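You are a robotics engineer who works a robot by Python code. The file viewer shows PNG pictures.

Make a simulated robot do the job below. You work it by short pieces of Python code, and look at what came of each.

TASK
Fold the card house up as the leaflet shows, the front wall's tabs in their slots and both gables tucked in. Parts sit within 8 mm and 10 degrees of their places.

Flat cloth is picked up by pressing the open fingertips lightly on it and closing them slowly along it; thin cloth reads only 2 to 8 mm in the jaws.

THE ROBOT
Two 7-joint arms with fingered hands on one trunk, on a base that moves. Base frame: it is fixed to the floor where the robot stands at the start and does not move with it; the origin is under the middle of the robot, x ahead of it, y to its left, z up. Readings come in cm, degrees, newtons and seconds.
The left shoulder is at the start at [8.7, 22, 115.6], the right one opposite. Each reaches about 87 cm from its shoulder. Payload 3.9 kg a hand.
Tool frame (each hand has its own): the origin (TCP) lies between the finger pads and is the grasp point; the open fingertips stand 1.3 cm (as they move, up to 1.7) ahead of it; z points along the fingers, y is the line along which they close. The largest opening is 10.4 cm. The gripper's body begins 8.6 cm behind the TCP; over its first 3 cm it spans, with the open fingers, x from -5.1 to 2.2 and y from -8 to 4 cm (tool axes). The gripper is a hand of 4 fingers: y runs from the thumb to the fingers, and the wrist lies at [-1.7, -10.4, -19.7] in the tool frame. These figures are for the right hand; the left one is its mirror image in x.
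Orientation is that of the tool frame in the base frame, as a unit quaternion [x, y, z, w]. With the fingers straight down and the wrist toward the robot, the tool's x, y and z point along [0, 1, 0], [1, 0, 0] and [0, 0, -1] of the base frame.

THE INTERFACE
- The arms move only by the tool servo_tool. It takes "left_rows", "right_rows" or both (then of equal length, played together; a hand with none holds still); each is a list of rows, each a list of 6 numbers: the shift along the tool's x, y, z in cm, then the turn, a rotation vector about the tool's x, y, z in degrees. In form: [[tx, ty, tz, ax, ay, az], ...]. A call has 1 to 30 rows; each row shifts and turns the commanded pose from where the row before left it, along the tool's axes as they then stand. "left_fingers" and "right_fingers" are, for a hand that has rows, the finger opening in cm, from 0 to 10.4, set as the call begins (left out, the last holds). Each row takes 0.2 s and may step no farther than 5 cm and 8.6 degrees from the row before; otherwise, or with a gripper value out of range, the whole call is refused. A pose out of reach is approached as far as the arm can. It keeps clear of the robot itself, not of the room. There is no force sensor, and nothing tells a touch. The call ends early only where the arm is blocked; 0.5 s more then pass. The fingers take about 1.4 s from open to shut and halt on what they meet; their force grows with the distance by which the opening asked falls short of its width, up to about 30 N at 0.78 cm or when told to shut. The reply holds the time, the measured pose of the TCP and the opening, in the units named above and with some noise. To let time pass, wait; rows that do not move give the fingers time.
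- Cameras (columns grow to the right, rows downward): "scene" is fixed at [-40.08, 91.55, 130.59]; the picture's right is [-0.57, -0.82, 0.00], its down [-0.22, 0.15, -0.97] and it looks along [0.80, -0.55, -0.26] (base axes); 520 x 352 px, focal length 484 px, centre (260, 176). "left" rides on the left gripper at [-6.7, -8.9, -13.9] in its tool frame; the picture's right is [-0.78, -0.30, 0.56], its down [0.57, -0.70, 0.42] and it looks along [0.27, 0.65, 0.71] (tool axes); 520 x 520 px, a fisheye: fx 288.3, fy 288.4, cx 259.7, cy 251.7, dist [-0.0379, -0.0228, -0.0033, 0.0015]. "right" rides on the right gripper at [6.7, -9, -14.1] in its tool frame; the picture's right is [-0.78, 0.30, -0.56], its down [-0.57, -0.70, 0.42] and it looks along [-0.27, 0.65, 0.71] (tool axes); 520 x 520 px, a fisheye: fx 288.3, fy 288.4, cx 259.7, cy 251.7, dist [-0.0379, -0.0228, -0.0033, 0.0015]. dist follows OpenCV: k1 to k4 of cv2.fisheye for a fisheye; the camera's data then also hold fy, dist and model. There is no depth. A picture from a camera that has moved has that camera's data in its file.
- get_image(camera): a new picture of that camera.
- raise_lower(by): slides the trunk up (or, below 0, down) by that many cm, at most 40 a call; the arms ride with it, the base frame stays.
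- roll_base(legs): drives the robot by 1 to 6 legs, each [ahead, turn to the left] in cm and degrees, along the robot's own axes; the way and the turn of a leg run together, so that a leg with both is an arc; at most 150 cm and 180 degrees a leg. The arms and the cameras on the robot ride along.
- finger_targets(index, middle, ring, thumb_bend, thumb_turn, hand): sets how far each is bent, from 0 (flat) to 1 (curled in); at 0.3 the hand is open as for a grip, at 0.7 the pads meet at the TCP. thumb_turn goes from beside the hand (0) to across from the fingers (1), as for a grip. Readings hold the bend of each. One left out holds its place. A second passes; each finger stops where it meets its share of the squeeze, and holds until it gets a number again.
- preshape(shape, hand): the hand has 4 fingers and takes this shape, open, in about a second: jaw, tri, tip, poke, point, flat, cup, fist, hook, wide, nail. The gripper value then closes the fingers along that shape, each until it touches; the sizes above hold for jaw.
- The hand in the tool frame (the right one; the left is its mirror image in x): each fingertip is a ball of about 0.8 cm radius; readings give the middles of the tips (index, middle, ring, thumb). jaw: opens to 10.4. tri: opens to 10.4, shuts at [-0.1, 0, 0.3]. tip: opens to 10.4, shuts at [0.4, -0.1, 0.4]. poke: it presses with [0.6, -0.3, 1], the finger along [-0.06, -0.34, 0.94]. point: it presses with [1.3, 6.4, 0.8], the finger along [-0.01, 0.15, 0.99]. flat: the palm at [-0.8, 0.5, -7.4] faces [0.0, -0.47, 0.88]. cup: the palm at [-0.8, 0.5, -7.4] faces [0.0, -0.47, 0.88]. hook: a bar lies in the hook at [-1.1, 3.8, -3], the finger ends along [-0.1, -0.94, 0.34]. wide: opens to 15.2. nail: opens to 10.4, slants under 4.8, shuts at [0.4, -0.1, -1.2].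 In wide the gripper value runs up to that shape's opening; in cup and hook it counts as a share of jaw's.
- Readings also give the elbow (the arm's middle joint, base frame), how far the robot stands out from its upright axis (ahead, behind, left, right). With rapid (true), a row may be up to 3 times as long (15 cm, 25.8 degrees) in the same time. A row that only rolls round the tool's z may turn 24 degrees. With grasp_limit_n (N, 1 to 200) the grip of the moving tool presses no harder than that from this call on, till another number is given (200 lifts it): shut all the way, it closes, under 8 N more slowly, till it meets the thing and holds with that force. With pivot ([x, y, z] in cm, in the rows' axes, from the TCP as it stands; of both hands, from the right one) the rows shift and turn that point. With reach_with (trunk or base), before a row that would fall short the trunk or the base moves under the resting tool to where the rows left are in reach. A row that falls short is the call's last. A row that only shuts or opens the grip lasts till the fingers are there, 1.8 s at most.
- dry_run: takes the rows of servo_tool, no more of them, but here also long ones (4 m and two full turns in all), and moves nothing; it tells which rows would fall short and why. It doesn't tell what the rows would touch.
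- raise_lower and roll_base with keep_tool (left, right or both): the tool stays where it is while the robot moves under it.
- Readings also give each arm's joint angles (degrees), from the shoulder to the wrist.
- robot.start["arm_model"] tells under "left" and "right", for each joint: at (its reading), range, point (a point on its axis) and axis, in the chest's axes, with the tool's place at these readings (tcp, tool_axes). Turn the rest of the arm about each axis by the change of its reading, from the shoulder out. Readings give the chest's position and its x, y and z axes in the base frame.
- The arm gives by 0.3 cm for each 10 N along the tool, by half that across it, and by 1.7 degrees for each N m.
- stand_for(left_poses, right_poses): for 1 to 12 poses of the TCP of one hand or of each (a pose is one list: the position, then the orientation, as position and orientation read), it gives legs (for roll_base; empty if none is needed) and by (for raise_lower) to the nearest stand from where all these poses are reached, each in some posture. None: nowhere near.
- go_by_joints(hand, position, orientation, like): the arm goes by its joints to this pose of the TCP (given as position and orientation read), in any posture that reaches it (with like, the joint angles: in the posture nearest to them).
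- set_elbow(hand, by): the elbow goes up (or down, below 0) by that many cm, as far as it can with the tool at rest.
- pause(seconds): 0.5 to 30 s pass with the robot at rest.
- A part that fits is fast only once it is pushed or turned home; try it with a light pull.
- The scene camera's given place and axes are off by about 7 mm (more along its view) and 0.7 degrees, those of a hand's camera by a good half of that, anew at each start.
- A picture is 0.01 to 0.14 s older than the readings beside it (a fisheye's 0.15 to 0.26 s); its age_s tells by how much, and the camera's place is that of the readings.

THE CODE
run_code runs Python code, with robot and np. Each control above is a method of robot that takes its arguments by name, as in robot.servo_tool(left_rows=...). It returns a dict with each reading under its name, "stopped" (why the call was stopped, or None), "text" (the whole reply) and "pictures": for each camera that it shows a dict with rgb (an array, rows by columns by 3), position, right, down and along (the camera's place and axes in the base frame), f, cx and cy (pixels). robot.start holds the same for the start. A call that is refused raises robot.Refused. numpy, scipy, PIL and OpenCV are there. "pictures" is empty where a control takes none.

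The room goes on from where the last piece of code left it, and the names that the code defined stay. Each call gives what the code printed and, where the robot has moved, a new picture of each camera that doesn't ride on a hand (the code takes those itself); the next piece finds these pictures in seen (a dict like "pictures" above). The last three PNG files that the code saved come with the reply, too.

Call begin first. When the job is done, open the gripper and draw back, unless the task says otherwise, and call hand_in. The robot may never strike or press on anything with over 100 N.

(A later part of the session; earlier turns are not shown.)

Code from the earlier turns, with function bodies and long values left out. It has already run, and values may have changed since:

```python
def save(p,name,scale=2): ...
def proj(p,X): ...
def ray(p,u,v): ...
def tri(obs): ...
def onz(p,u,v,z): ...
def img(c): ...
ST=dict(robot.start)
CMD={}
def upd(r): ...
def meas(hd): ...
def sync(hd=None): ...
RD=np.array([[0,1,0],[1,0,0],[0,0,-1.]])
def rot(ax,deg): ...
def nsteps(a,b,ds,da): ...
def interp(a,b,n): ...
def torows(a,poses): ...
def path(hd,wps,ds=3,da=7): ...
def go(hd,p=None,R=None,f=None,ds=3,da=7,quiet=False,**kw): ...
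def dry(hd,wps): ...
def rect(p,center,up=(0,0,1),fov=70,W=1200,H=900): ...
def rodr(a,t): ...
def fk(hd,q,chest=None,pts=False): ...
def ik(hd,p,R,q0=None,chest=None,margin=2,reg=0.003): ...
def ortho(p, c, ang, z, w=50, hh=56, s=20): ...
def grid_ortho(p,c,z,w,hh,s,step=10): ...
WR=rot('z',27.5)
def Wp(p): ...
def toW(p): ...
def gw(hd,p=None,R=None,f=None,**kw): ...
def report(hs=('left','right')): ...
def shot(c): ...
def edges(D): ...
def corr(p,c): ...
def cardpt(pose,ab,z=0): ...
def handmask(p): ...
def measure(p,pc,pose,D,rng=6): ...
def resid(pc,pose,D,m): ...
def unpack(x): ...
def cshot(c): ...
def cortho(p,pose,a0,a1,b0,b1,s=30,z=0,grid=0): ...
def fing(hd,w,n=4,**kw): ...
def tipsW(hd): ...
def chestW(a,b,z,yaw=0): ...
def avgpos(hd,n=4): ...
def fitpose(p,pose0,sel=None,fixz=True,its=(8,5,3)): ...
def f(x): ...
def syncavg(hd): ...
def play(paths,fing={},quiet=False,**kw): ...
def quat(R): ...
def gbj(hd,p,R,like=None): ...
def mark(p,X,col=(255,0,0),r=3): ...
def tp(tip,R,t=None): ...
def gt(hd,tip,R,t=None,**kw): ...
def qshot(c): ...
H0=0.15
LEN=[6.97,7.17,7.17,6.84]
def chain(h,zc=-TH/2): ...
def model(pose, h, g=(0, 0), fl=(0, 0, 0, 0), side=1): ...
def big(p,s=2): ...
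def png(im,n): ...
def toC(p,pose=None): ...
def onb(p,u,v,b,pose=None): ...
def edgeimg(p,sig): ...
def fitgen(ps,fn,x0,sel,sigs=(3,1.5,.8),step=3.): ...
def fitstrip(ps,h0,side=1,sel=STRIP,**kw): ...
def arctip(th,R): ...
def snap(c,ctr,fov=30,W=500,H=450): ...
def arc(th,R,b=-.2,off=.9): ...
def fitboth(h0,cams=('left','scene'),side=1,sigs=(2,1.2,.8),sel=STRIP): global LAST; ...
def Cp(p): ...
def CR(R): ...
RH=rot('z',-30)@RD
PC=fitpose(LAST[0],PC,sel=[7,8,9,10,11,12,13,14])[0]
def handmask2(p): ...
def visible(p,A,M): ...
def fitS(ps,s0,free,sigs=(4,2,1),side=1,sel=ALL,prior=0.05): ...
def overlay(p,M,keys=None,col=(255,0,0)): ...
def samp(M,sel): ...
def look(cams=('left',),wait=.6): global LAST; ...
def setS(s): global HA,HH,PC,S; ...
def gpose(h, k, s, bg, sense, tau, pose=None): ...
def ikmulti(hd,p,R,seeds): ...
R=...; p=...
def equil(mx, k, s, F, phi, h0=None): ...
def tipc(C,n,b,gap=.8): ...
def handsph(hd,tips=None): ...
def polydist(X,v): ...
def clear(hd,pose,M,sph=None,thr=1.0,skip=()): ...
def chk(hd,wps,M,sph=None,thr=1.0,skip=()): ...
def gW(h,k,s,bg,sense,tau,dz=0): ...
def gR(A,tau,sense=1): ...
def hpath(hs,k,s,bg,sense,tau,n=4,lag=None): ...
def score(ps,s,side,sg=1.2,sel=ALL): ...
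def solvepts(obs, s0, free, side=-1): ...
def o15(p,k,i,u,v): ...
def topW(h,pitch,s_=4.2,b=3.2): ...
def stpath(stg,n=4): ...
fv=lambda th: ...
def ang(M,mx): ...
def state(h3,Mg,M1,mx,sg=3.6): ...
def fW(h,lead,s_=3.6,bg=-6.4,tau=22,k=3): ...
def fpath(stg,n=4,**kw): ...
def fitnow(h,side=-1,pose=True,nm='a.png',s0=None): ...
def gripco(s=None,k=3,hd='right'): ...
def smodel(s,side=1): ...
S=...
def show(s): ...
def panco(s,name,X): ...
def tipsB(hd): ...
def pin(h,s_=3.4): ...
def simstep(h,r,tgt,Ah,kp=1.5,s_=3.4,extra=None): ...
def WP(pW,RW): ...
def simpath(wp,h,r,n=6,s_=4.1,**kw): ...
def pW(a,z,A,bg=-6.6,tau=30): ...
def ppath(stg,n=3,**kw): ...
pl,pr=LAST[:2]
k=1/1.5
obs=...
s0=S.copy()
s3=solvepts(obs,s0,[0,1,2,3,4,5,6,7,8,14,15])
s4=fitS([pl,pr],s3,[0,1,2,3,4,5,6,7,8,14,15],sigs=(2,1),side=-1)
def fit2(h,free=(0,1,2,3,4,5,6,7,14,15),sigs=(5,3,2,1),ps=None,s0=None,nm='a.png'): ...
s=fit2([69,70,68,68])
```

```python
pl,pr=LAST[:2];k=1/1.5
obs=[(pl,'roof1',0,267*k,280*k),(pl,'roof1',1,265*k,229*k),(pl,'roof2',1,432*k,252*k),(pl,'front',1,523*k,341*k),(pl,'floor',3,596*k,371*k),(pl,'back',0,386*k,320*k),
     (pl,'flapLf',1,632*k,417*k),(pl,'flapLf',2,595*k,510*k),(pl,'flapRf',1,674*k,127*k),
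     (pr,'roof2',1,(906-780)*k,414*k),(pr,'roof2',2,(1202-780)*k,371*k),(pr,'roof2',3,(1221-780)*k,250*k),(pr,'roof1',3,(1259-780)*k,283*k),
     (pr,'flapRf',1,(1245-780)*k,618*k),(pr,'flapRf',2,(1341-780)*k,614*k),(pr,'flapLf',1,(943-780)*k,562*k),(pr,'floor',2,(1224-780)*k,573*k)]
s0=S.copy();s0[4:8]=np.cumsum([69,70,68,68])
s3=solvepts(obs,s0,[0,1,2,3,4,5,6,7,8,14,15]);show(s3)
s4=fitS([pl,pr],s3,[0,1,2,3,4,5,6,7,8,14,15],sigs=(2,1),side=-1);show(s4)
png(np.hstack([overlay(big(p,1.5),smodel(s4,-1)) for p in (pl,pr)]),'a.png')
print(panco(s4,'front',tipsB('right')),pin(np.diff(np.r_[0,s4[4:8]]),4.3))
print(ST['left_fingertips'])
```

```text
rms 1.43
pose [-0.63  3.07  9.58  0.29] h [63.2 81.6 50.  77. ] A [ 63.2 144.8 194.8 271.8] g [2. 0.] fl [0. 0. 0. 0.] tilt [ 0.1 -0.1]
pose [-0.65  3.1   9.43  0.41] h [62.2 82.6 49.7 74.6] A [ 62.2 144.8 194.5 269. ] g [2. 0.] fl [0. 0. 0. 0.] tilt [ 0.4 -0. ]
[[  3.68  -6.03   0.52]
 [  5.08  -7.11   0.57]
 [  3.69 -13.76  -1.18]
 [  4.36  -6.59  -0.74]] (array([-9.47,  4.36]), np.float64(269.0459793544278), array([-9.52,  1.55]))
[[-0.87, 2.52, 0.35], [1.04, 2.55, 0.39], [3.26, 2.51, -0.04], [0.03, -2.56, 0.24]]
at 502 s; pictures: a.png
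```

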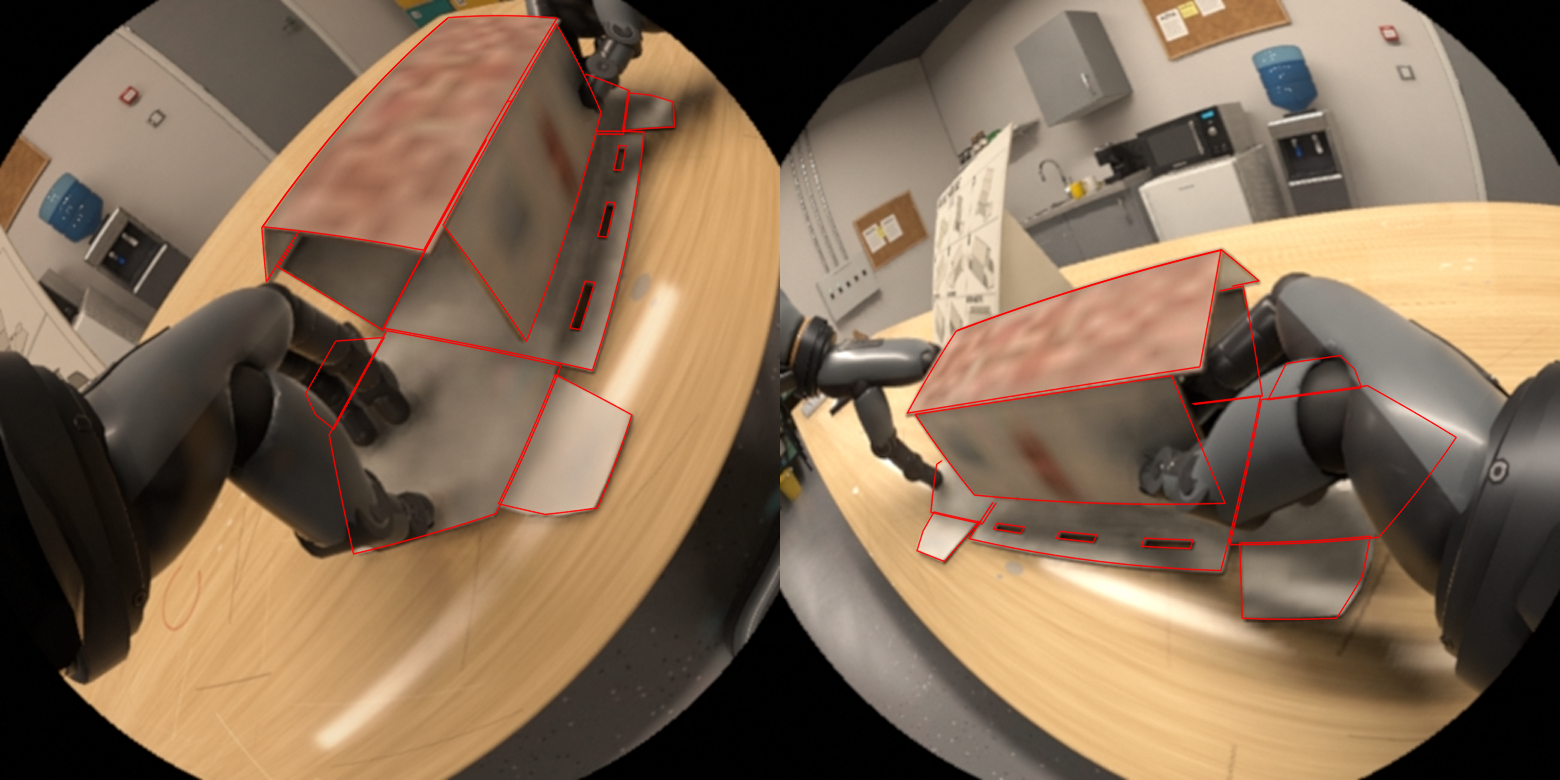

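```python
s=s4.copy();s[3]=.28;s[14:]=0;s[8]=0;setS(s)
p,R=CMD['right'];print(toC(toW(p+R[:,2]*.33)))
R2=WR@rot(CR(np.eye(3))[:,1],2)@WR.T@R
c=p+R[:,2]*.33
wp=[(c+WR@CR(np.eye(3))@np.array([.25,0,-dz])-R2[:,2]*.33,R2) for dz in (.8,1.25,1.5,1.7)]
for w in wp:
    play({'right':path('right',[w],ds=.4)})
look(('left','right'))
s=fit2([63,86,53,69],sigs=(3,2,1))
print(panco(s,'front',tipsB('right')),pin(np.diff(np.r_[0,s[4:8]]),4.3));report()
```

```text
pose [-0.65  3.1   9.43  0.28] h [62.2 82.6 49.7 74.6] A [ 62.2 144.8 194.5 269. ] g [0. 0.] fl [0. 0. 0. 0.] tilt [0. 0.]
[-9.46 -6.53  4.12]
right W [-8.7  -5.2   3.86] err [-0.05 -0.06  0.1 ] 0.3deg w 0.01 q [27, 57, -47, 113, 60, -16, 63] t 502.9
right W [-8.82 -5.26  3.5 ] err [-0.16 -0.13  0.19] 0.3deg w 0.01 q [27, 57, -47, 112, 60, -15, 63] t 503.7
right W [-8.73 -5.18  3.26] err [-0.07 -0.04  0.2 ] 0.3deg w 0.01 q [27, 56, -48, 112, 61, -15, 62] t 504.2
right W [-8.73 -5.17  3.23] err [-0.08 -0.04  0.37] 0.3deg w 0.01 q [26, 56, -48, 112, 60, -15, 62] t 504.6
pose [-0.53  3.23 10.13  0.4 ] h [60.5 89.5 50.6 68.4] A [ 60.5 150.  200.6 269. ] g [0. 0.] fl [0. 0. 0. 0.] tilt [ 0.4 -0. ]
[[  3.82  -6.09   0.44]
 [  5.24  -7.06   0.53]
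 [  3.75 -13.79  -1.41]
 [  4.45  -6.63  -0.85]] (array([-9.4 ,  2.98]), np.float64(269.0359601537966), array([-9.45,  0.17]))
left W [-8.73 16.97  1.61] err [ 0.2  -0.08  0.  ] 0.4deg w 3.63 q [27, 56, -35, 117, 47, -64, 26] t 505.2
right W [-8.75 -5.18  3.24] err [-0.09 -0.04  0.38] 0.3deg w 0.01 q [26, 56, -48, 112, 60, -15, 62] t 505.2
at 505 s; pictures: scene, a.png
```

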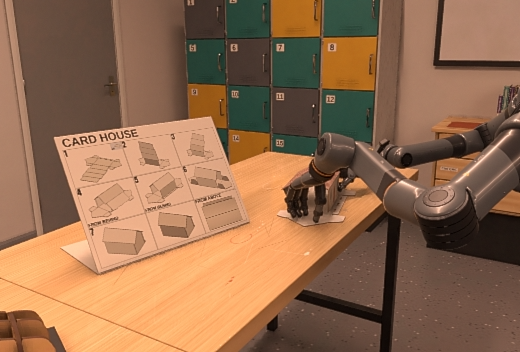

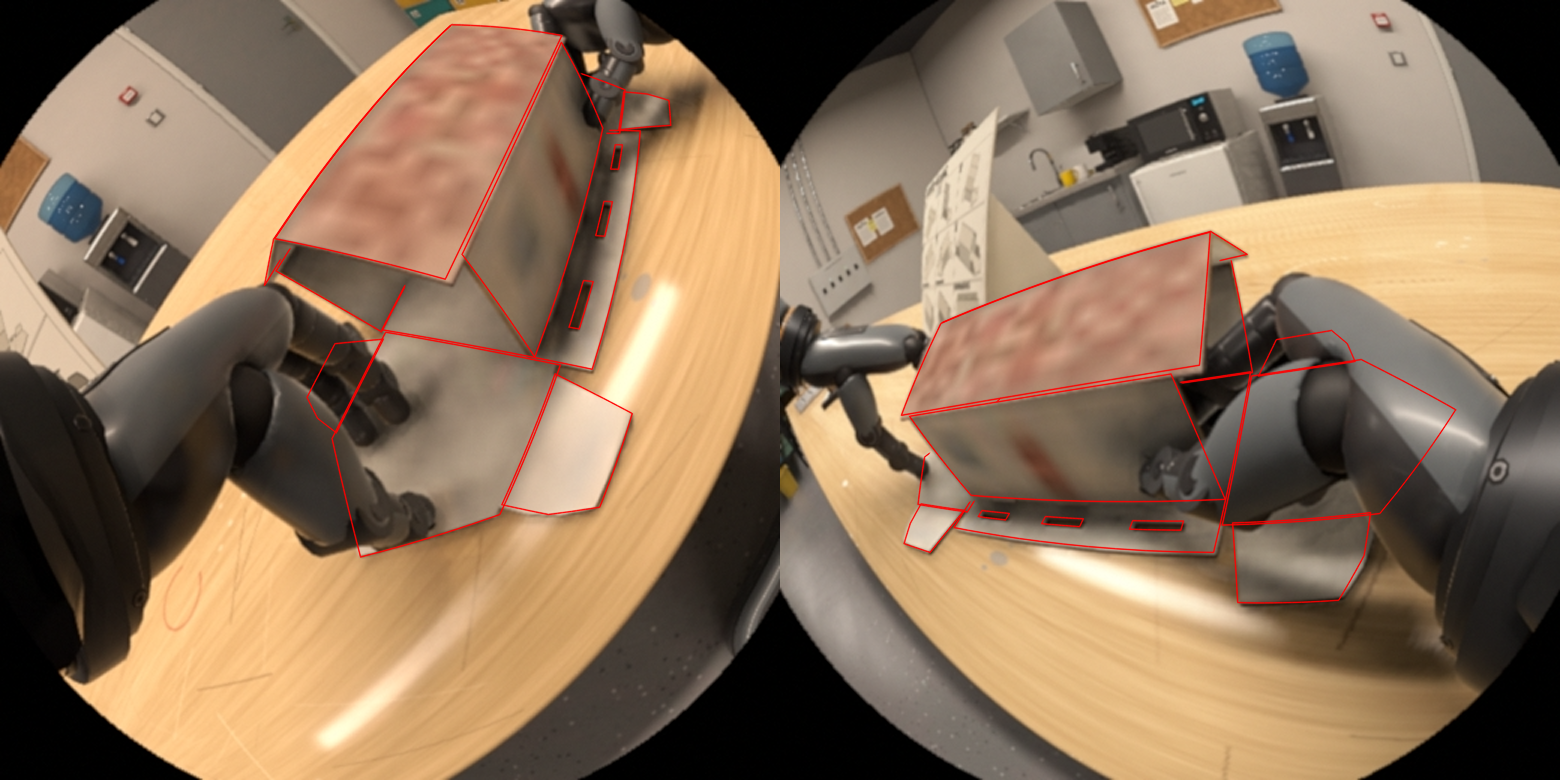

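```python
p,R=CMD['right'];play({'right':path('right',[(p+[0,0,-.25],R)])})
p,R=CMD['left']
def rawrel(hd,dB,n=1):
    R=CMD[hd][1];d=R.T@np.array(dB,float)/n
    r=upd(robot.servo_tool(**{hd+'_rows':[list(d)+[0,0,0]]*n}));CMD[hd]=(CMD[hd][0]+np.array(dB,float),R);return r
rawrel('left',[0,0,1.5],5);rawrel('left',[0,0,3],3)
upd(robot.pause(seconds=.5));syncavg('left');report()
look(('left','right'))
s=fit2([60.5,89.5,50.6,68.4],sigs=(3,2,1))
print(panco(s,'front',tipsB('right')),pin(np.diff(np.r_[0,s[4:8]]),4.3))
```

```text
right W [-8.74 -5.19  3.21] err [-0.09 -0.05  0.6 ] 0.4deg w 0.01 q [27, 56, -48, 112, 61, -14, 62] t 505.7
left W [-8.93 17.06  5.03] err [-0.  0.  0.] 0.0deg w 3.56 q [29, 58, -32, 120, 51, -68, 26] t 509.0
right W [-8.66 -5.12  3.27] err [-0.    0.02  0.66] 0.3deg w 0.01 q [27, 56, -48, 112, 61, -14, 62] t 509.0
pose [-0.55  3.21 10.28  0.35] h [59.7 89.4 51.9 66.5] A [ 59.7 149.1 201.  267.5] g [0. 0.] fl [0. 0. 0. 0.] tilt [0.3 0. ]
[[  3.67  -5.92   0.39]
 [  5.27  -7.12   0.52]
 [  3.67 -13.7   -1.35]
 [  4.35  -6.54  -0.78]] (array([-9.36,  2.98]), np.float64(267.5150039839456), array([-9.49,  0.17]))
at 510 s; pictures: scene, a.png
```

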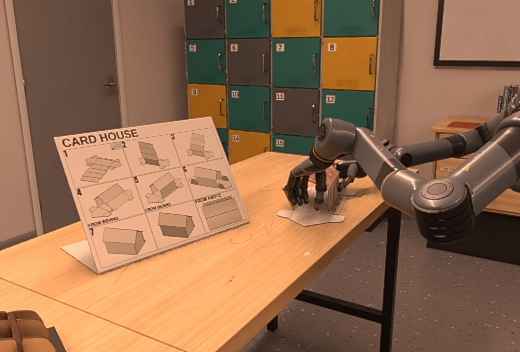

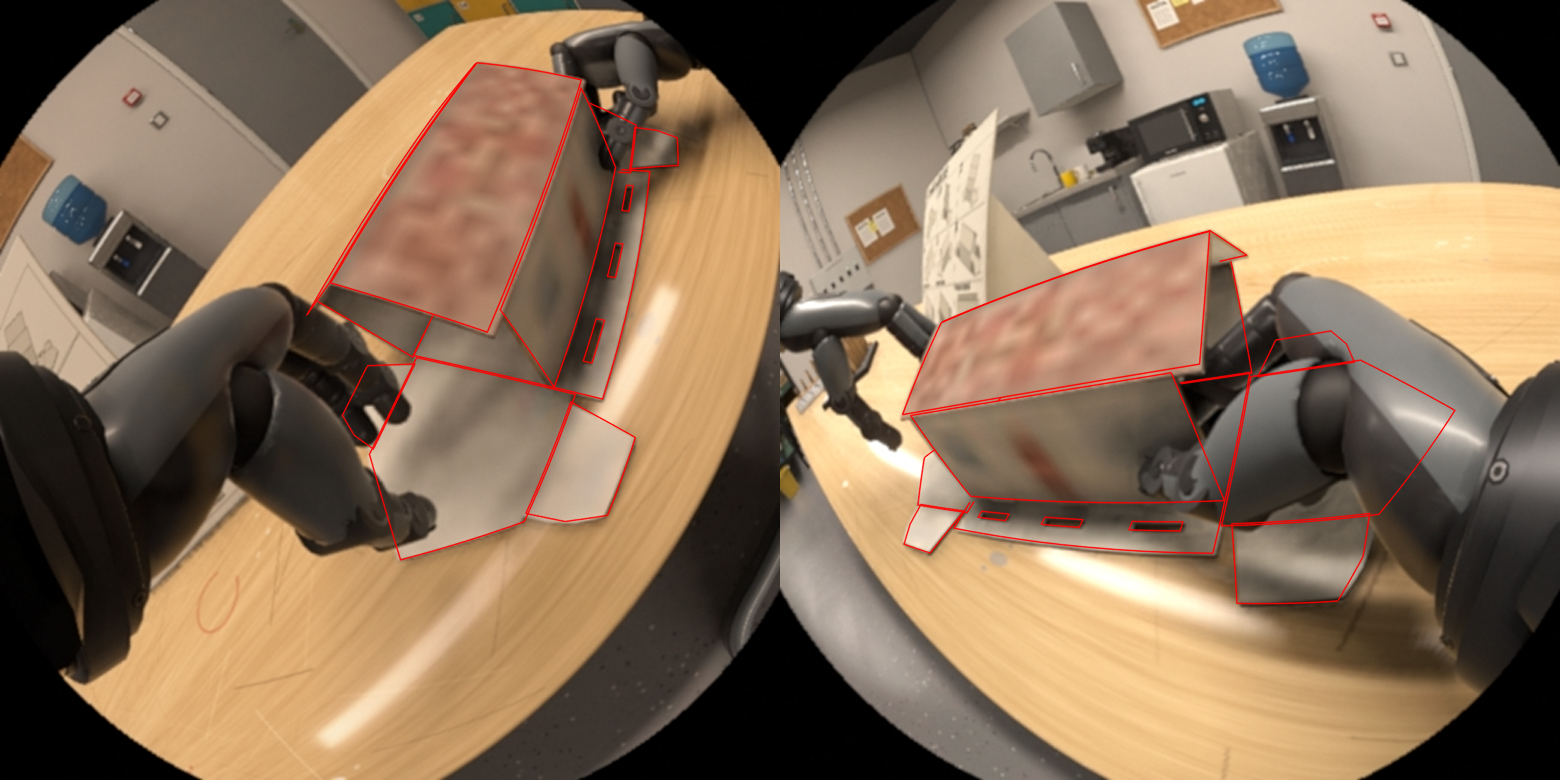

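```python
setS(np.r_[s[:3],.28,s[4:14],0,0])
gw('left',[-8.5,19,10],CR(rot('z',-10)@RH))
gw('left',[-8,17,18],CR(RD))
upd(robot.preshape(shape='wide',hand='left'))
WT={}
for w in (15.2,13,11,9,7.5,6):
    fing('left',w,5);WT[w]=np.array(ST['left_fingertips']);print(w,ST['left_opening'] if 'left_opening' in ST else '',ST['left_fingertips'])
fing('left',15.2,6)
print([k for k in ST.keys()])
```

```text
pose [-0.55  3.21 10.28  0.28] h [59.7 89.4 51.9 66.5] A [ 59.7 149.1 201.  267.5] g [0. 0.] fl [0. 0. 0. 0.] tilt [0. 0.]
left W [-8.59 18.96 10.13] err [-0.09 -0.04  0.13] 0.2deg w 3.56 q [32, 62, -27, 120, 60, -72, 22] t 510.5
left W [-8.02 16.91 18.07] err [-0.02 -0.09  0.07] 0.4deg w 3.56 q [48, 54, -34, 121, 43, -101, 66] t 512.2
15.2  [[-1.55, 8.31, -1.39], [1.04, 8.43, -1.29], [3.68, 8.31, -1.73], [0.0, -8.46, -1.34]]
13  [[-1.38, 7.15, -0.51], [1.08, 7.2, -0.39], [3.58, 7.19, -0.87], [-0.04, -7.06, -0.4]]
11  [[-1.34, 6.08, 0.12], [1.11, 6.32, 0.17], [3.53, 6.26, -0.09], [0.07, -6.45, 0.02]]
9  [[-1.12, 5.02, 0.65], [1.09, 5.35, 0.41], [3.38, 5.37, -0.07], [-0.09, -5.24, 0.35]]
7.5  [[-1.07, 4.36, 0.47], [1.16, 4.53, 0.4], [3.28, 4.46, -0.01], [-0.03, -4.6, 0.25]]
6  [[-1.07, 3.8, 0.43], [1.08, 3.86, 0.29], [3.31, 3.83, 0.0], [0.02, -3.91, 0.29]]
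['stopped', 'text', 't', 'left_position', 'left_orientation', 'left_grip_width', 'left_shape', 'left_bend', 'left_fingertips', 'left_joint angles', 'left_elbow', 'right_position', 'right_orientation', 'right_grip_width', 'right_shape', 'right_bend', 'right_fingertips', 'right_joint angles', 'right_elbow', 'trunk travel left (down, up)', 'robot x, y, heading', 'stands out', 'chest position', 'chest axes', 'pictures', 'arm_model', "left joints allow a turn about the tool's z of", "right joints allow a turn about the tool's z of", 'taken', 'right hand out of reach, approached as far as the arm can']
at 527 s; pictures: scene
```

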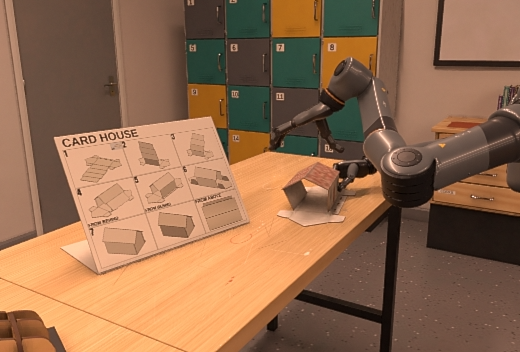

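```python
def wtips(w):
    ks=sorted(WT);return np.array([[np.interp(w,ks,[WT[k][i,j] for k in ks]) for j in range(3)] for i in range(4)])
def sqpose(h,b=1.5,dep=.5,w=None,pitch=None):
    P,A=chain(h,.15);e1,e2=P[1],P[3];d=e1-e2;L=np.linalg.norm(d);ang=np.degrees(np.arctan2(d[1],d[0])) if pitch is None else pitch
    ww=L+.25 if w is None else w;T=wtips(ww);R=rot('y',-ang)@RD;zt=(T[0,2]+T[3,2])/2
    c=(e1+e2)/2;p=np.array([c[0],b,c[1]])+R[:,2]*(dep-zt)
    Rz=rot('z',PC[2]);return (Wp(Rz@p+[PC[0],PC[1],.13]),WR@Rz@R),ww
for h,w in [([59.7,89.4,51.9,66.5],15.2),([59.7,89.4,51.9,66.5],None),([88,46,88,53],None),([85,42,105,48],None),([85,36,119,42],None)]:
    ps,ww=sqpose(h,w=w);sph=handsph('left',wtips(ww));M=model(PC,h,side=0)
    q,e=ik('left',*ps,ST['left_joint angles'])
    print(h,pin(h,4.3)[1:],round(ww,1),toC(toW(ps[0])).round(1),round(e,2),q.round(),'\n   ',clear('left',ps,M,sph,thr=.8))
def handdist(pl,sl,pr,sr):
    A=pl[0]+sl[1]@pl[1].T;B=pr[0]+sr[1]@pr[1].T;D=np.linalg.norm(A[:,None]-B[None],axis=2)-sl[2][:,None]-sr[2][None]
    i,j=np.unravel_index(D.argmin(),D.shape);return round(D.min(),1),sl[0][i],sr[0][j]
print(handdist(ps,sph,pW(-6,3,278),handsph('right')))
```

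```text
[59.7, 89.4, 51.9, 66.5] (267.5, array([-9.49,  0.18])) 15.2 [-2.9  1.5  4.7] 0.0 [ 54.  32. -53.  97.  32. -92.  72.] 
    {}
[59.7, 89.4, 51.9, 66.5] (267.5, array([-9.49,  0.18])) 13.1 [-2.8  1.5  5.6] 0.0 [ 55.  32. -52.  97.  33. -92.  72.] 
    {'indextip-back': 0.0, 'middle-back': 0.7, 'middletip-back': 0.1, 'ringtip-back': -0.0, 'indextip-roof1': 0.0, 'middle-roof1': 0.7, 'middletip-roof1': 0.1, 'ringtip-roof1': -0.0, 'thumbtip-roof2': -0.0, 'thumbtip-front': -0.1}
[88, 46, 88, 53] (275, array([-9.3 ,  0.39])) 10.6 [-4.8  1.5  6.8] 0.0 [ 54.  34. -53. 104.  30. -95.  75.] 
    {'index-back': 0.7, 'indextip-back': -0.1, 'middletip-back': 0.1, 'ringtip-back': 0.1, 'index-roof1': 0.7, 'indextip-roof1': 0.0, 'middle-roof1': 0.8, 'middletip-roof1': 0.2, 'ringtip-roof1': 0.1, 'thumbtip-roof2': 0.2, 'thumbtip-front': 0.2}
[85, 42, 105, 48] (280, array([-6.74,  0.17])) 9.0 [-3.6  1.5  7. ] 0.0 [ 54.  34. -53. 102.  29. -93.  75.] 
    {'index-back': 0.6, 'indextip-back': -0.1, 'middletip-back': 0.2, 'ringtip-back': 0.2, 'index-roof1': 0.5, 'indextip-roof1': 0.0, 'middletip-roof1': 0.2, 'ringtip-roof1': 0.2, 'thumbtip-roof2': 0.0, 'thumbtip-front': 0.0}
[85, 36, 119, 42] (282, array([-5.04,  0.08])) 7.5 [-2.9  1.5  6.8] 0.0 [ 54.  34. -54. 101.  28. -92.  74.] 
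    {'indextip-back': -0.0, 'middletip-back': 0.1, 'ringtip-back': 0.0, 'indextip-roof1': 0.1, 'middletip-roof1': 0.2, 'ringtip-roof1': 0.0, 'thumbtip-roof2': 0.1, 'thumbtip-front': 0.1}
(np.float64(6.9), 'thumbtip', 'indextip')
at 527 s; pictures: none, as the robot has not moved
```

```python
hh=np.diff(np.r_[0,S[4:8]])
ps,_=sqpose(hh,dep=.6,w=15.2)
wps=[(ps[0]+[0,0,12],ps[1]),(ps[0]+[0,0,4],ps[1])]
chk('left',wps+[ps],smodel(S,0),handsph('left',wtips(15.2)),thr=1.2)
play({'left':path('left',wps)})
look(('left','right'))
s=fit2(hh,sigs=(3,2,1))
print(np.array([toC(t) for t in tipsW('left')]).round(2))
```

```text
clear {'indextip-back': 1.0, 'middletip-back': 1.1, 'ringtip-back': 1.0, 'indextip-roof1': 1.0, 'middletip-roof1': 1.1, 'ringtip-roof1': 1.0, 'middle-back': 1.2, 'middle-roof1': 1.2, 'thumbtip-front': 1.2} ikerr 0.0 [ 55.  33. -54.  97.  33. -91.  74.]
left W [-3.6   4.22  8.84] err [ 0.09  0.06 -0.05] 0.3deg w 15.17 q [58, 34, -52, 99, 36, -95, 73] t 528.9
pose [-0.67  3.13 10.17  0.47] h [63.3 85.9 53.7 67.1] A [ 63.3 149.2 202.9 270.1] g [0. 0.] fl [0. 0. 0. 0.] tilt [0.3 0.4]
[[  5.45   0.07   9.32]
 [  5.55   2.65   9.27]
 [  5.65   5.32   9.62]
 [-11.05   1.55  10.72]]
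at 530 s; pictures: scene, a.png
```

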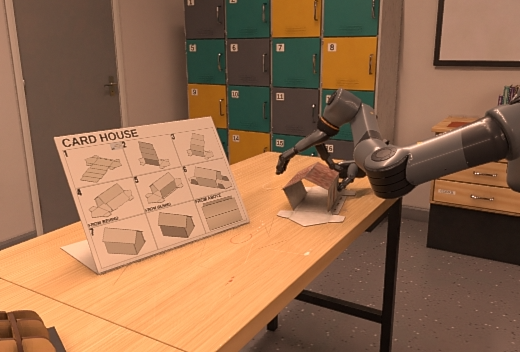

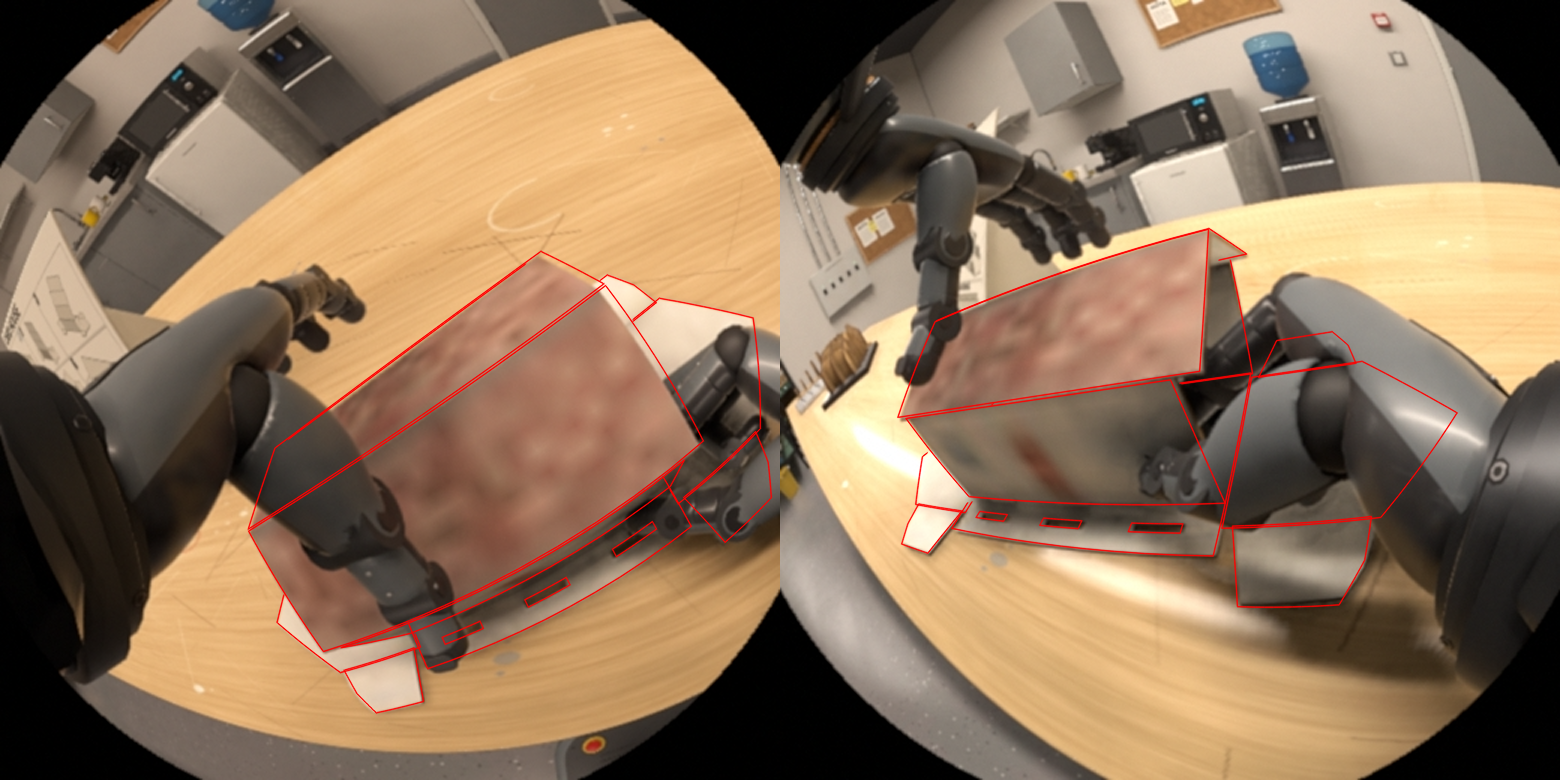

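```python
def closeh(h1,ea,A4,ez=.2):
    a=np.radians(A4);E=np.array([ea,ez])-7.11*np.array([np.cos(a),np.sin(a)])
    B=np.array([H0,.15])+LEN[0]*np.array([np.cos(np.radians(h1)),np.sin(np.radians(h1))]);d=E-B;L=np.linalg.norm(d);ch=np.degrees(np.arctan2(d[1],d[0]))%360
    al=np.degrees(np.arccos(L/2/7.17));return np.array([h1,ch-al-h1,2*al,A4-ch-al])
hh=closeh(61,-9.45,268);print(hh)
ps,_=sqpose(hh,dep=.7,w=15.2)
play({'left':path('left',[ps],ds=1.2)})
ps,ww=sqpose(hh,dep=.7,w=14.0);play({'left':path('left',[ps],ds=.5)+[ps]},{'left':14.0},quiet=True,grasp_limit_n=30)
for h1,A4 in [(61,268),(67,269),(73,270),(79,272),(85,273),(89,274)]:
    h=closeh(h1,-9.45,A4);ps,ww=sqpose(h,dep=.7)
    play({'left':path('left',[ps],ds=.5)+[ps]},{'left':round(ww-.15,2)},quiet=True)
    print(h.round(),round(ww,2),ST['left_grip_width'],ST['left_fingertips'])
look(('left','right'))
s=fit2(h,sigs=(4,2,1));report()
print(panco(s,'back',tipsB('left')),panco(s,'front',tipsB('left'))[3])
```

```text
[61.   87.22 54.04 65.74]
left W [-3.95  4.13  5.41] err [-0.17 -0.02  0.56] 0.7deg w 15.18 q [55, 33, -53, 98, 34, -92, 73] t 530.8
[61. 87. 54. 66.] 13.03 12.26 [[-1.24, 5.91, 0.02], [1.07, 6.51, -0.16], [3.53, 6.72, -0.37], [0.07, -6.15, -0.13]]
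[67. 78. 63. 61.] 12.47 12.05 [[-1.3, 5.97, -0.13], [1.13, 6.3, -0.12], [3.52, 6.66, -0.34], [0.18, -6.31, -0.05]]
[73. 69. 71. 57.] 11.9 11.93 [[-1.31, 6.5, -0.22], [1.09, 6.45, -0.04], [3.56, 6.54, -0.24], [0.06, -5.81, 0.06]]
[79. 61. 78. 55.] 11.43 9.65 [[-1.16, 5.88, 0.15], [1.12, 5.85, 0.32], [3.41, 5.89, -0.04], [-0.01, -5.12, 0.36]]
[85. 51. 85. 52.] 10.83 10.36 [[-1.28, 6.37, -0.01], [1.12, 6.16, 0.29], [3.54, 6.28, -0.05], [0.11, -5.79, 0.23]]
[89. 45. 89. 50.] 10.47 8.83 [[-1.18, 5.48, 0.19], [1.08, 5.63, 0.34], [3.5, 5.88, -0.03], [-0.03, -4.41, 0.52]]
pose [-0.49  3.01  7.31  0.49] h [ 90.   38.6 104.4  31.6] A [ 90.  128.6 233.  264.5] g [0. 0.] fl [0. 0. 0. 0.] tilt [-0.4  0.2]
left W [-5.66  3.73  6.9 ] err [-0.07 -0.09  0.08] 0.3deg w 8.71 q [54, 35, -55, 105, 30, -94, 77] t 538.0
right W [-8.68 -5.22  3.25] err [-0.02 -0.09  0.64] 0.4deg w 0.01 q [26, 56, -48, 112, 60, -15, 62] t 538.0
[[ 5.94  0.56 -0.01]
 [ 6.01  2.77  0.09]
 [ 6.31  5.11 -0.12]
 [ 6.36  1.19  9.7 ]] [ 0.58  1.19 -0.86]
at 538 s; pictures: scene, a.png
```

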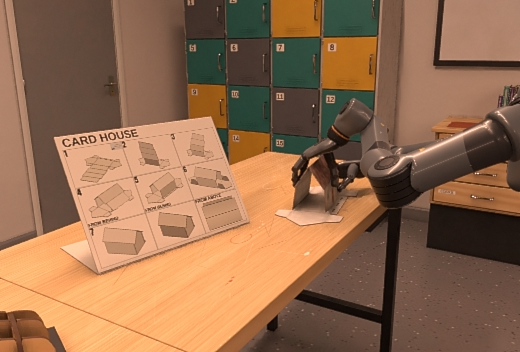

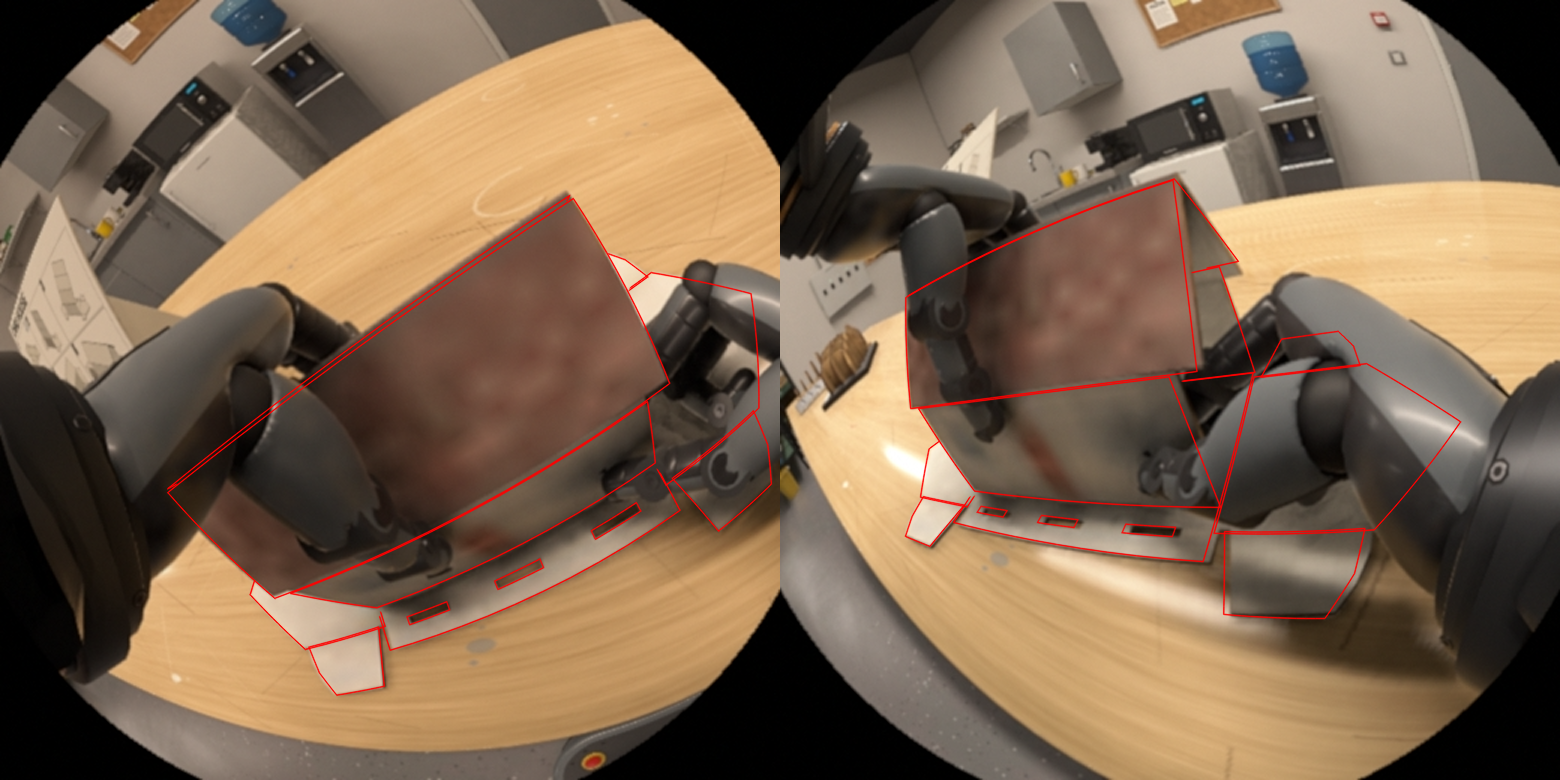

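```python
pl,pr=LAST[:2];k=1/1.5
obs=[(pl,'roof2',0,167*k,490*k),(pl,'roof2',1,274*k,598*k),(pl,'roof2',2,670*k,385*k),(pl,'roof2',3,571*k,196*k),(pl,'floor',3,390*k,650*k),(pl,'front',1,381*k,607*k),
     (pl,'flapLf',1,385*k,686*k),(pl,'flapLf',2,337*k,694*k),
     (pr,'roof2',1,(911-780)*k,408*k),(pr,'roof2',2,(1194-780)*k,371*k),(pr,'roof2',3,(1176-780)*k,177*k),(pr,'roof1',3,(1241-780)*k,270*k),
     (pr,'flapRf',1,(1226-780)*k,616*k),(pr,'flapRf',2,(1329-780)*k,613*k),(pr,'flapLf',1,(931-780)*k,546*k),(pr,'floor',2,(1213-780)*k,562*k)]
s3=solvepts(obs,s,[0,1,2,3,4,5,6,7,14,15]);show(s3)
sc=qshot('scene')
png(np.hstack([overlay(big(p,1.5),smodel(s3,-1)) for p in (pl,pr)]),'a.png')
png(overlay(rect(sc,Wp([-6,3,6]),fov=16,W=1000,H=750),smodel(s3,-1)),'b.png')
print(panco(s3,'back',tipsB('left')),panco(s3,'front',tipsB('left'))[3],pin(np.diff(np.r_[0,s3[4:8]]),4.3),ST['left_grip_width'],ST['left_fingertips'])
```

```text
rms 1.25
pose [-0.45  2.93  7.4   0.1 ] h [ 94.8  30.5 107.5  33.2] A [ 94.8 125.3 232.8 266. ] g [0. 0.] fl [0. 0. 0. 0.] tilt [1.  0.1]
[[ 6.32  0.62 -0.35]
 [ 6.4   2.83 -0.26]
 [ 6.69  5.17 -0.5 ]
 [ 7.31  1.27  9.31]] [ 0.63  1.27 -0.79] (array([-9.2 ,  2.94]), np.float64(266.04662166997264), array([-9.4 ,  0.14])) 8.71 [[-1.1, 5.1, 0.48], [1.11, 5.11, 0.41], [3.44, 5.43, 0.1], [0.02, -4.57, 0.35]]
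at 538 s; pictures: a.png, b.png
```

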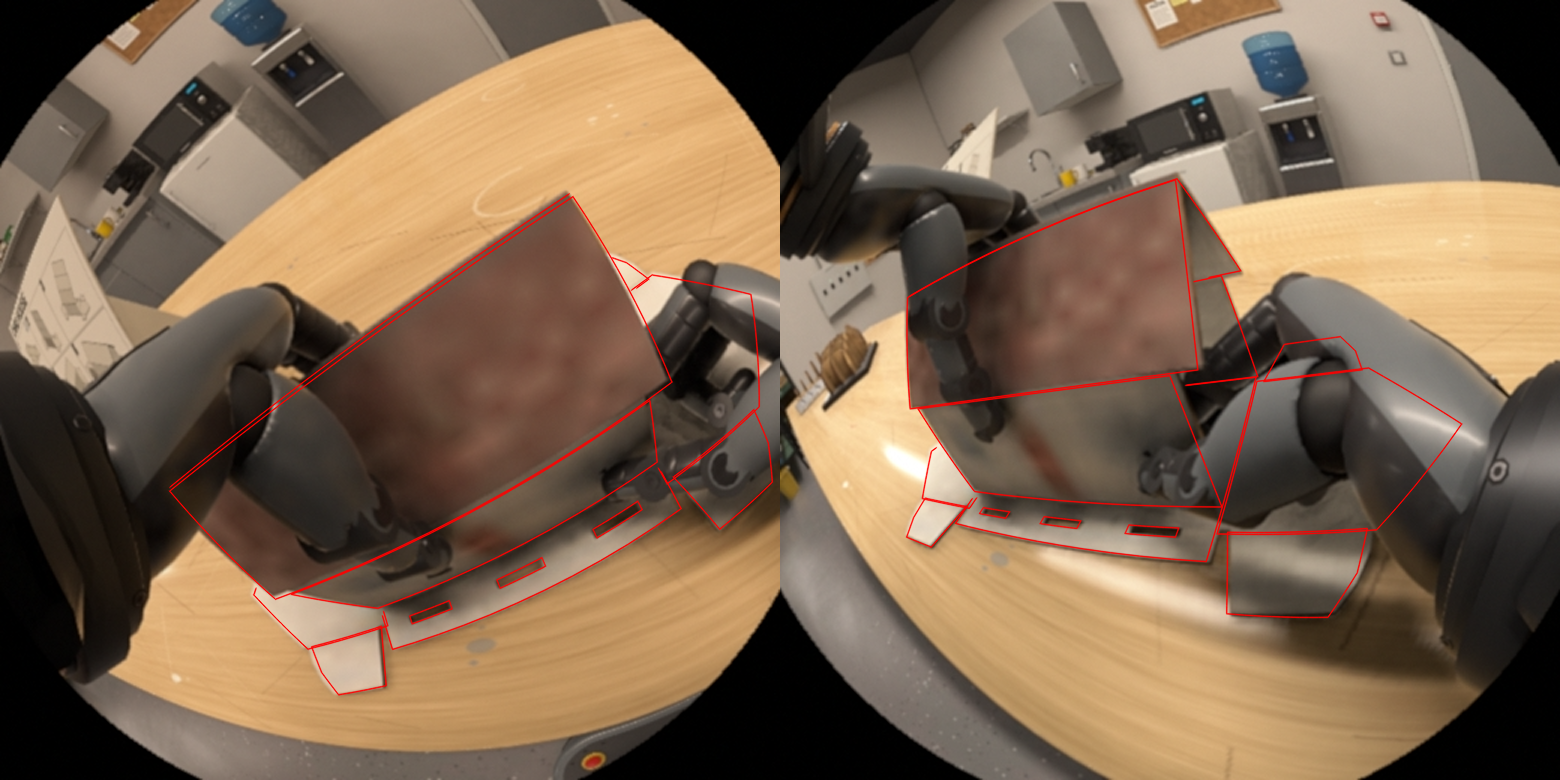

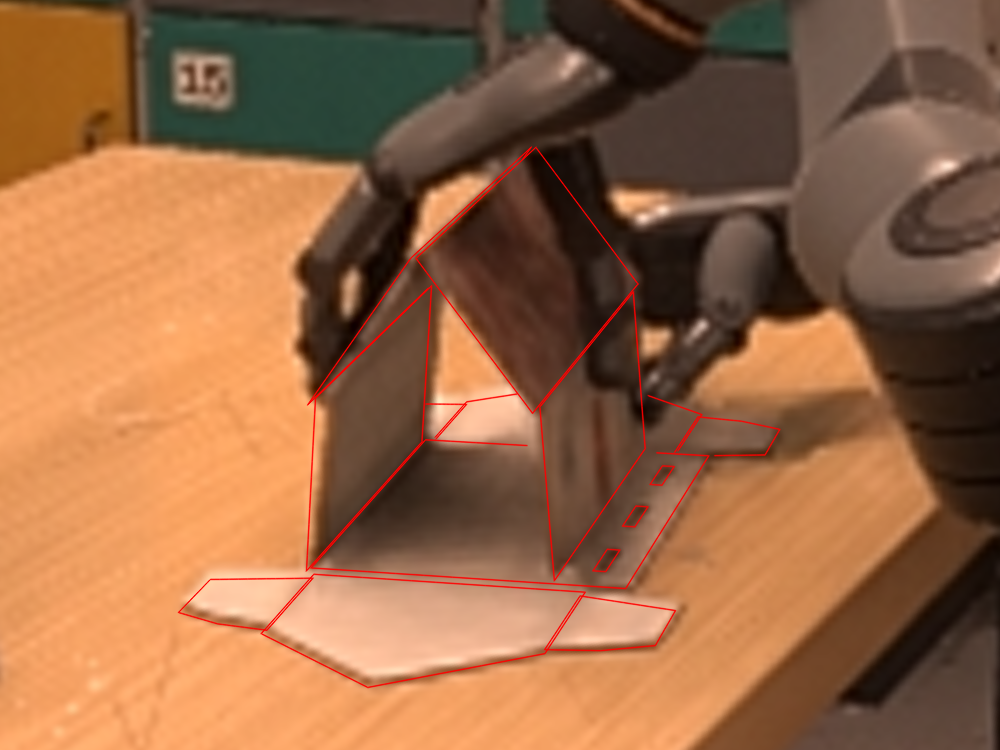

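```python
setS(np.r_[s3[:3],.28,s3[4:14],0,0]);print(ST['left_bend'])
p,R=CMD['right'];c=p+R[:,2]*.33;print(toC(toW(c)))
ax=WR@CR(np.eye(3))
def rmove(d,dA,n=3):
    p,R=CMD['right'];c=p+R[:,2]*.33;ax=WR@CR(np.eye(3));R2=rot(ax[:,1],-dA)@R
    play({'right':path('right',[(c+ax@np.array(d,float)-R2[:,2]*.33,R2)],ds=.4,da=3)})
rmove([0.1,0,.5],0)
rmove([1.3,0,.3],8)
look(('left','right'))
s=fit2([90,36,109,48],sigs=(5,3,2,1));report();print(ST['left_bend'],ST['left_fingertips'])
print(panco(s,'back',tipsB('left')),panco(s,'front',tipsB('left'))[3],pin(np.diff(np.r_[0,s[4:8]]),4.3))
```

```text
pose [-0.45  2.93  7.4   0.28] h [ 94.8  30.5 107.5  33.2] A [ 94.8 125.3 232.8 266. ] g [0. 0.] fl [0. 0. 0. 0.] tilt [0. 0.]
[0.35, 0.37, 0.34, 0.39, 0.99]
[-9.14 -6.66  2.17]
right W [-8.57 -5.05  3.29] err [-0.01  0.07  0.18] 0.4deg w 0.01 q [26, 56, -47, 112, 60, -15, 62] t 540.0
right W [-7.45 -5.    3.52] err [-0.16 -0.04  0.11] 0.4deg w 0.01 q [26, 54, -48, 109, 58, -8, 57] t 541.0
pose [-0.87  3.02  8.71  0.44] h [ 92.4  33.  108.3  47.7] A [ 92.4 125.5 233.7 281.4] g [0. 0.] fl [0. 0. 0. 0.] tilt [0.2 0.4]
left W [-5.45  3.7   6.77] err [ 0.14 -0.12 -0.05] 0.3deg w 8.87 q [54, 35, -54, 105, 30, -94, 77] t 541.6
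right W [-7.45 -5.    3.52] err [-0.16 -0.04  0.11] 0.5deg w 0.01 q [26, 54, -48, 109, 58, -8, 57] t 541.6
[0.33, 0.36, 0.3, 0.38, 0.99] [[-1.23, 5.33, 0.44], [1.17, 5.16, 0.39], [3.57, 5.84, 0.12], [-0.01, -4.98, 0.31]]
[[ 5.86  0.33 -1.02]
 [ 5.91  2.72 -0.79]
 [ 6.13  5.14 -1.41]
 [ 6.61  1.26  9.29]] [ 0.63  1.26 -1.01] (array([-7.7 ,  2.96]), np.float64(281.3939465934084), array([-7.15,  0.2 ]))
at 542 s; pictures: scene, a.png
```

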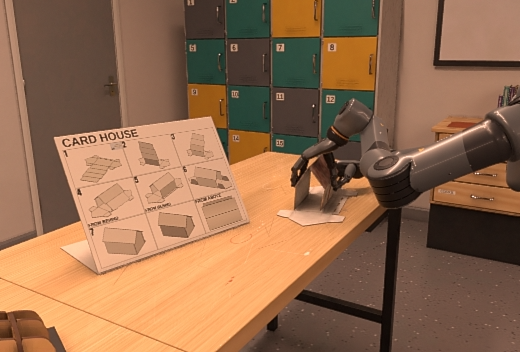

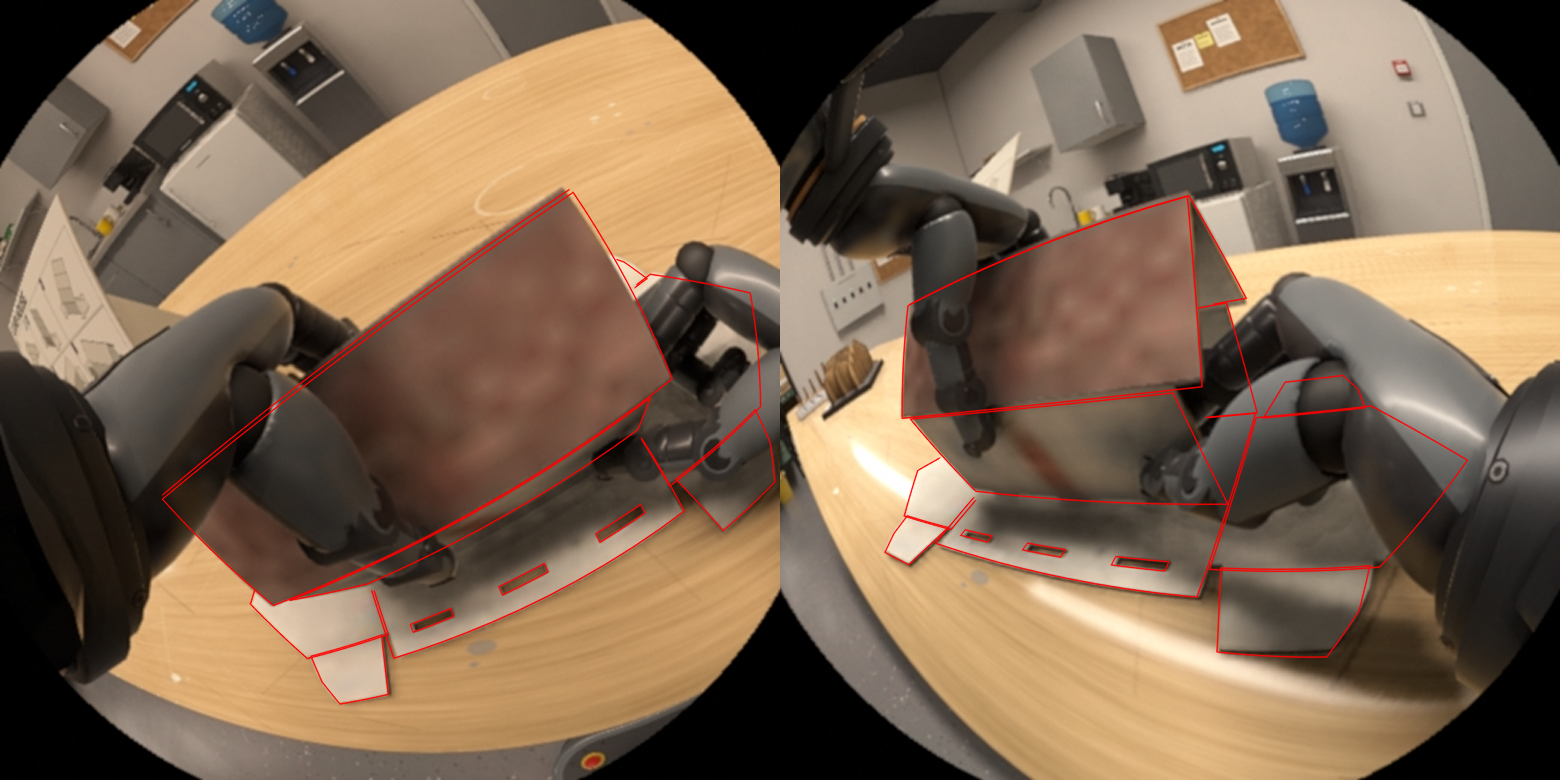

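```python
setS(np.r_[s[:3],.28,s[4:14],0,0]);ax=WR@CR(np.eye(3))
pl_,Rl=CMD['left'];pr_,Rr=CMD['right']
L=interp(CMD['left'],(pl_+ax@[1.1,0,0],Rl),4);R_=interp(CMD['right'],(pr_+ax@[1.7,0,0.05],Rr),4)
play({'left':L,'right':R_})
upd(robot.finger_targets(index=.395,middle=.395,ring=.385,thumb_bend=.415,hand='left'))
print(ST['left_bend'],ST['left_fingertips'])
look(('left','right'))
s=fit2([88,35,115,48],sigs=(5,3,2,1));report();print(ST['left_bend'],ST['left_fingertips'])
print(panco(s,'back',tipsB('left')),panco(s,'front',tipsB('left'))[3],pin(np.diff(np.r_[0,s[4:8]]),4.3))
```

```text
pose [-0.87  3.02  8.71  0.28] h [ 92.4  33.  108.3  47.7] A [ 92.4 125.5 233.7 281.4] g [0. 0.] fl [0. 0. 0. 0.] tilt [0. 0.]
left W [-4.61  3.92  6.67] err [-0.11 -0.06 -0.15] 0.3deg w 9.69 q [54, 34, -54, 103, 30, -93, 76] t 543.5
right W [-5.76 -4.68  3.58] err [-0.15  0.02  0.12] 0.3deg w 0.01 q [31, 54, -52, 106, 62, -6, 56] t 543.5
[0.32, 0.39, 0.38, 0.42, 0.98] [[-1.26, 5.77, 0.35], [1.13, 4.75, 0.46], [3.37, 5.0, 0.13], [-0.17, -4.59, 0.24]]
pose [-0.97  3.65 10.31  0.11] h [ 80.5  43.5 111.2  48.5] A [ 80.5 124.  235.2 283.7] g [0. 0.] fl [0. 0. 0. 0.] tilt [-7.   6.2]
left W [-4.61  3.91  6.7 ] err [-0.11 -0.08 -0.12] 0.3deg w 8.8 q [54, 34, -54, 103, 30, -93, 76] t 545.8
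right W [-5.74 -4.69  3.6 ] err [-0.13  0.01  0.14] 0.3deg w 0.01 q [31, 54, -52, 106, 62, -6, 56] t 545.8
[0.32, 0.39, 0.38, 0.43, 0.98] [[-1.26, 5.77, 0.35], [1.13, 4.75, 0.46], [3.37, 5.0, 0.13], [-0.25, -4.46, 0.14]]
[[ 6.32  0.26 -1.78]
 [ 5.93  2.65 -0.81]
 [ 6.03  4.9  -1.1 ]
 [ 6.17  1.48  8.43]] [-0.61  1.48 -0.21] (array([-5.77,  2.9 ]), np.float64(283.7421934998023), array([-5.11,  0.17]))
at 546 s; pictures: scene, a.png
```

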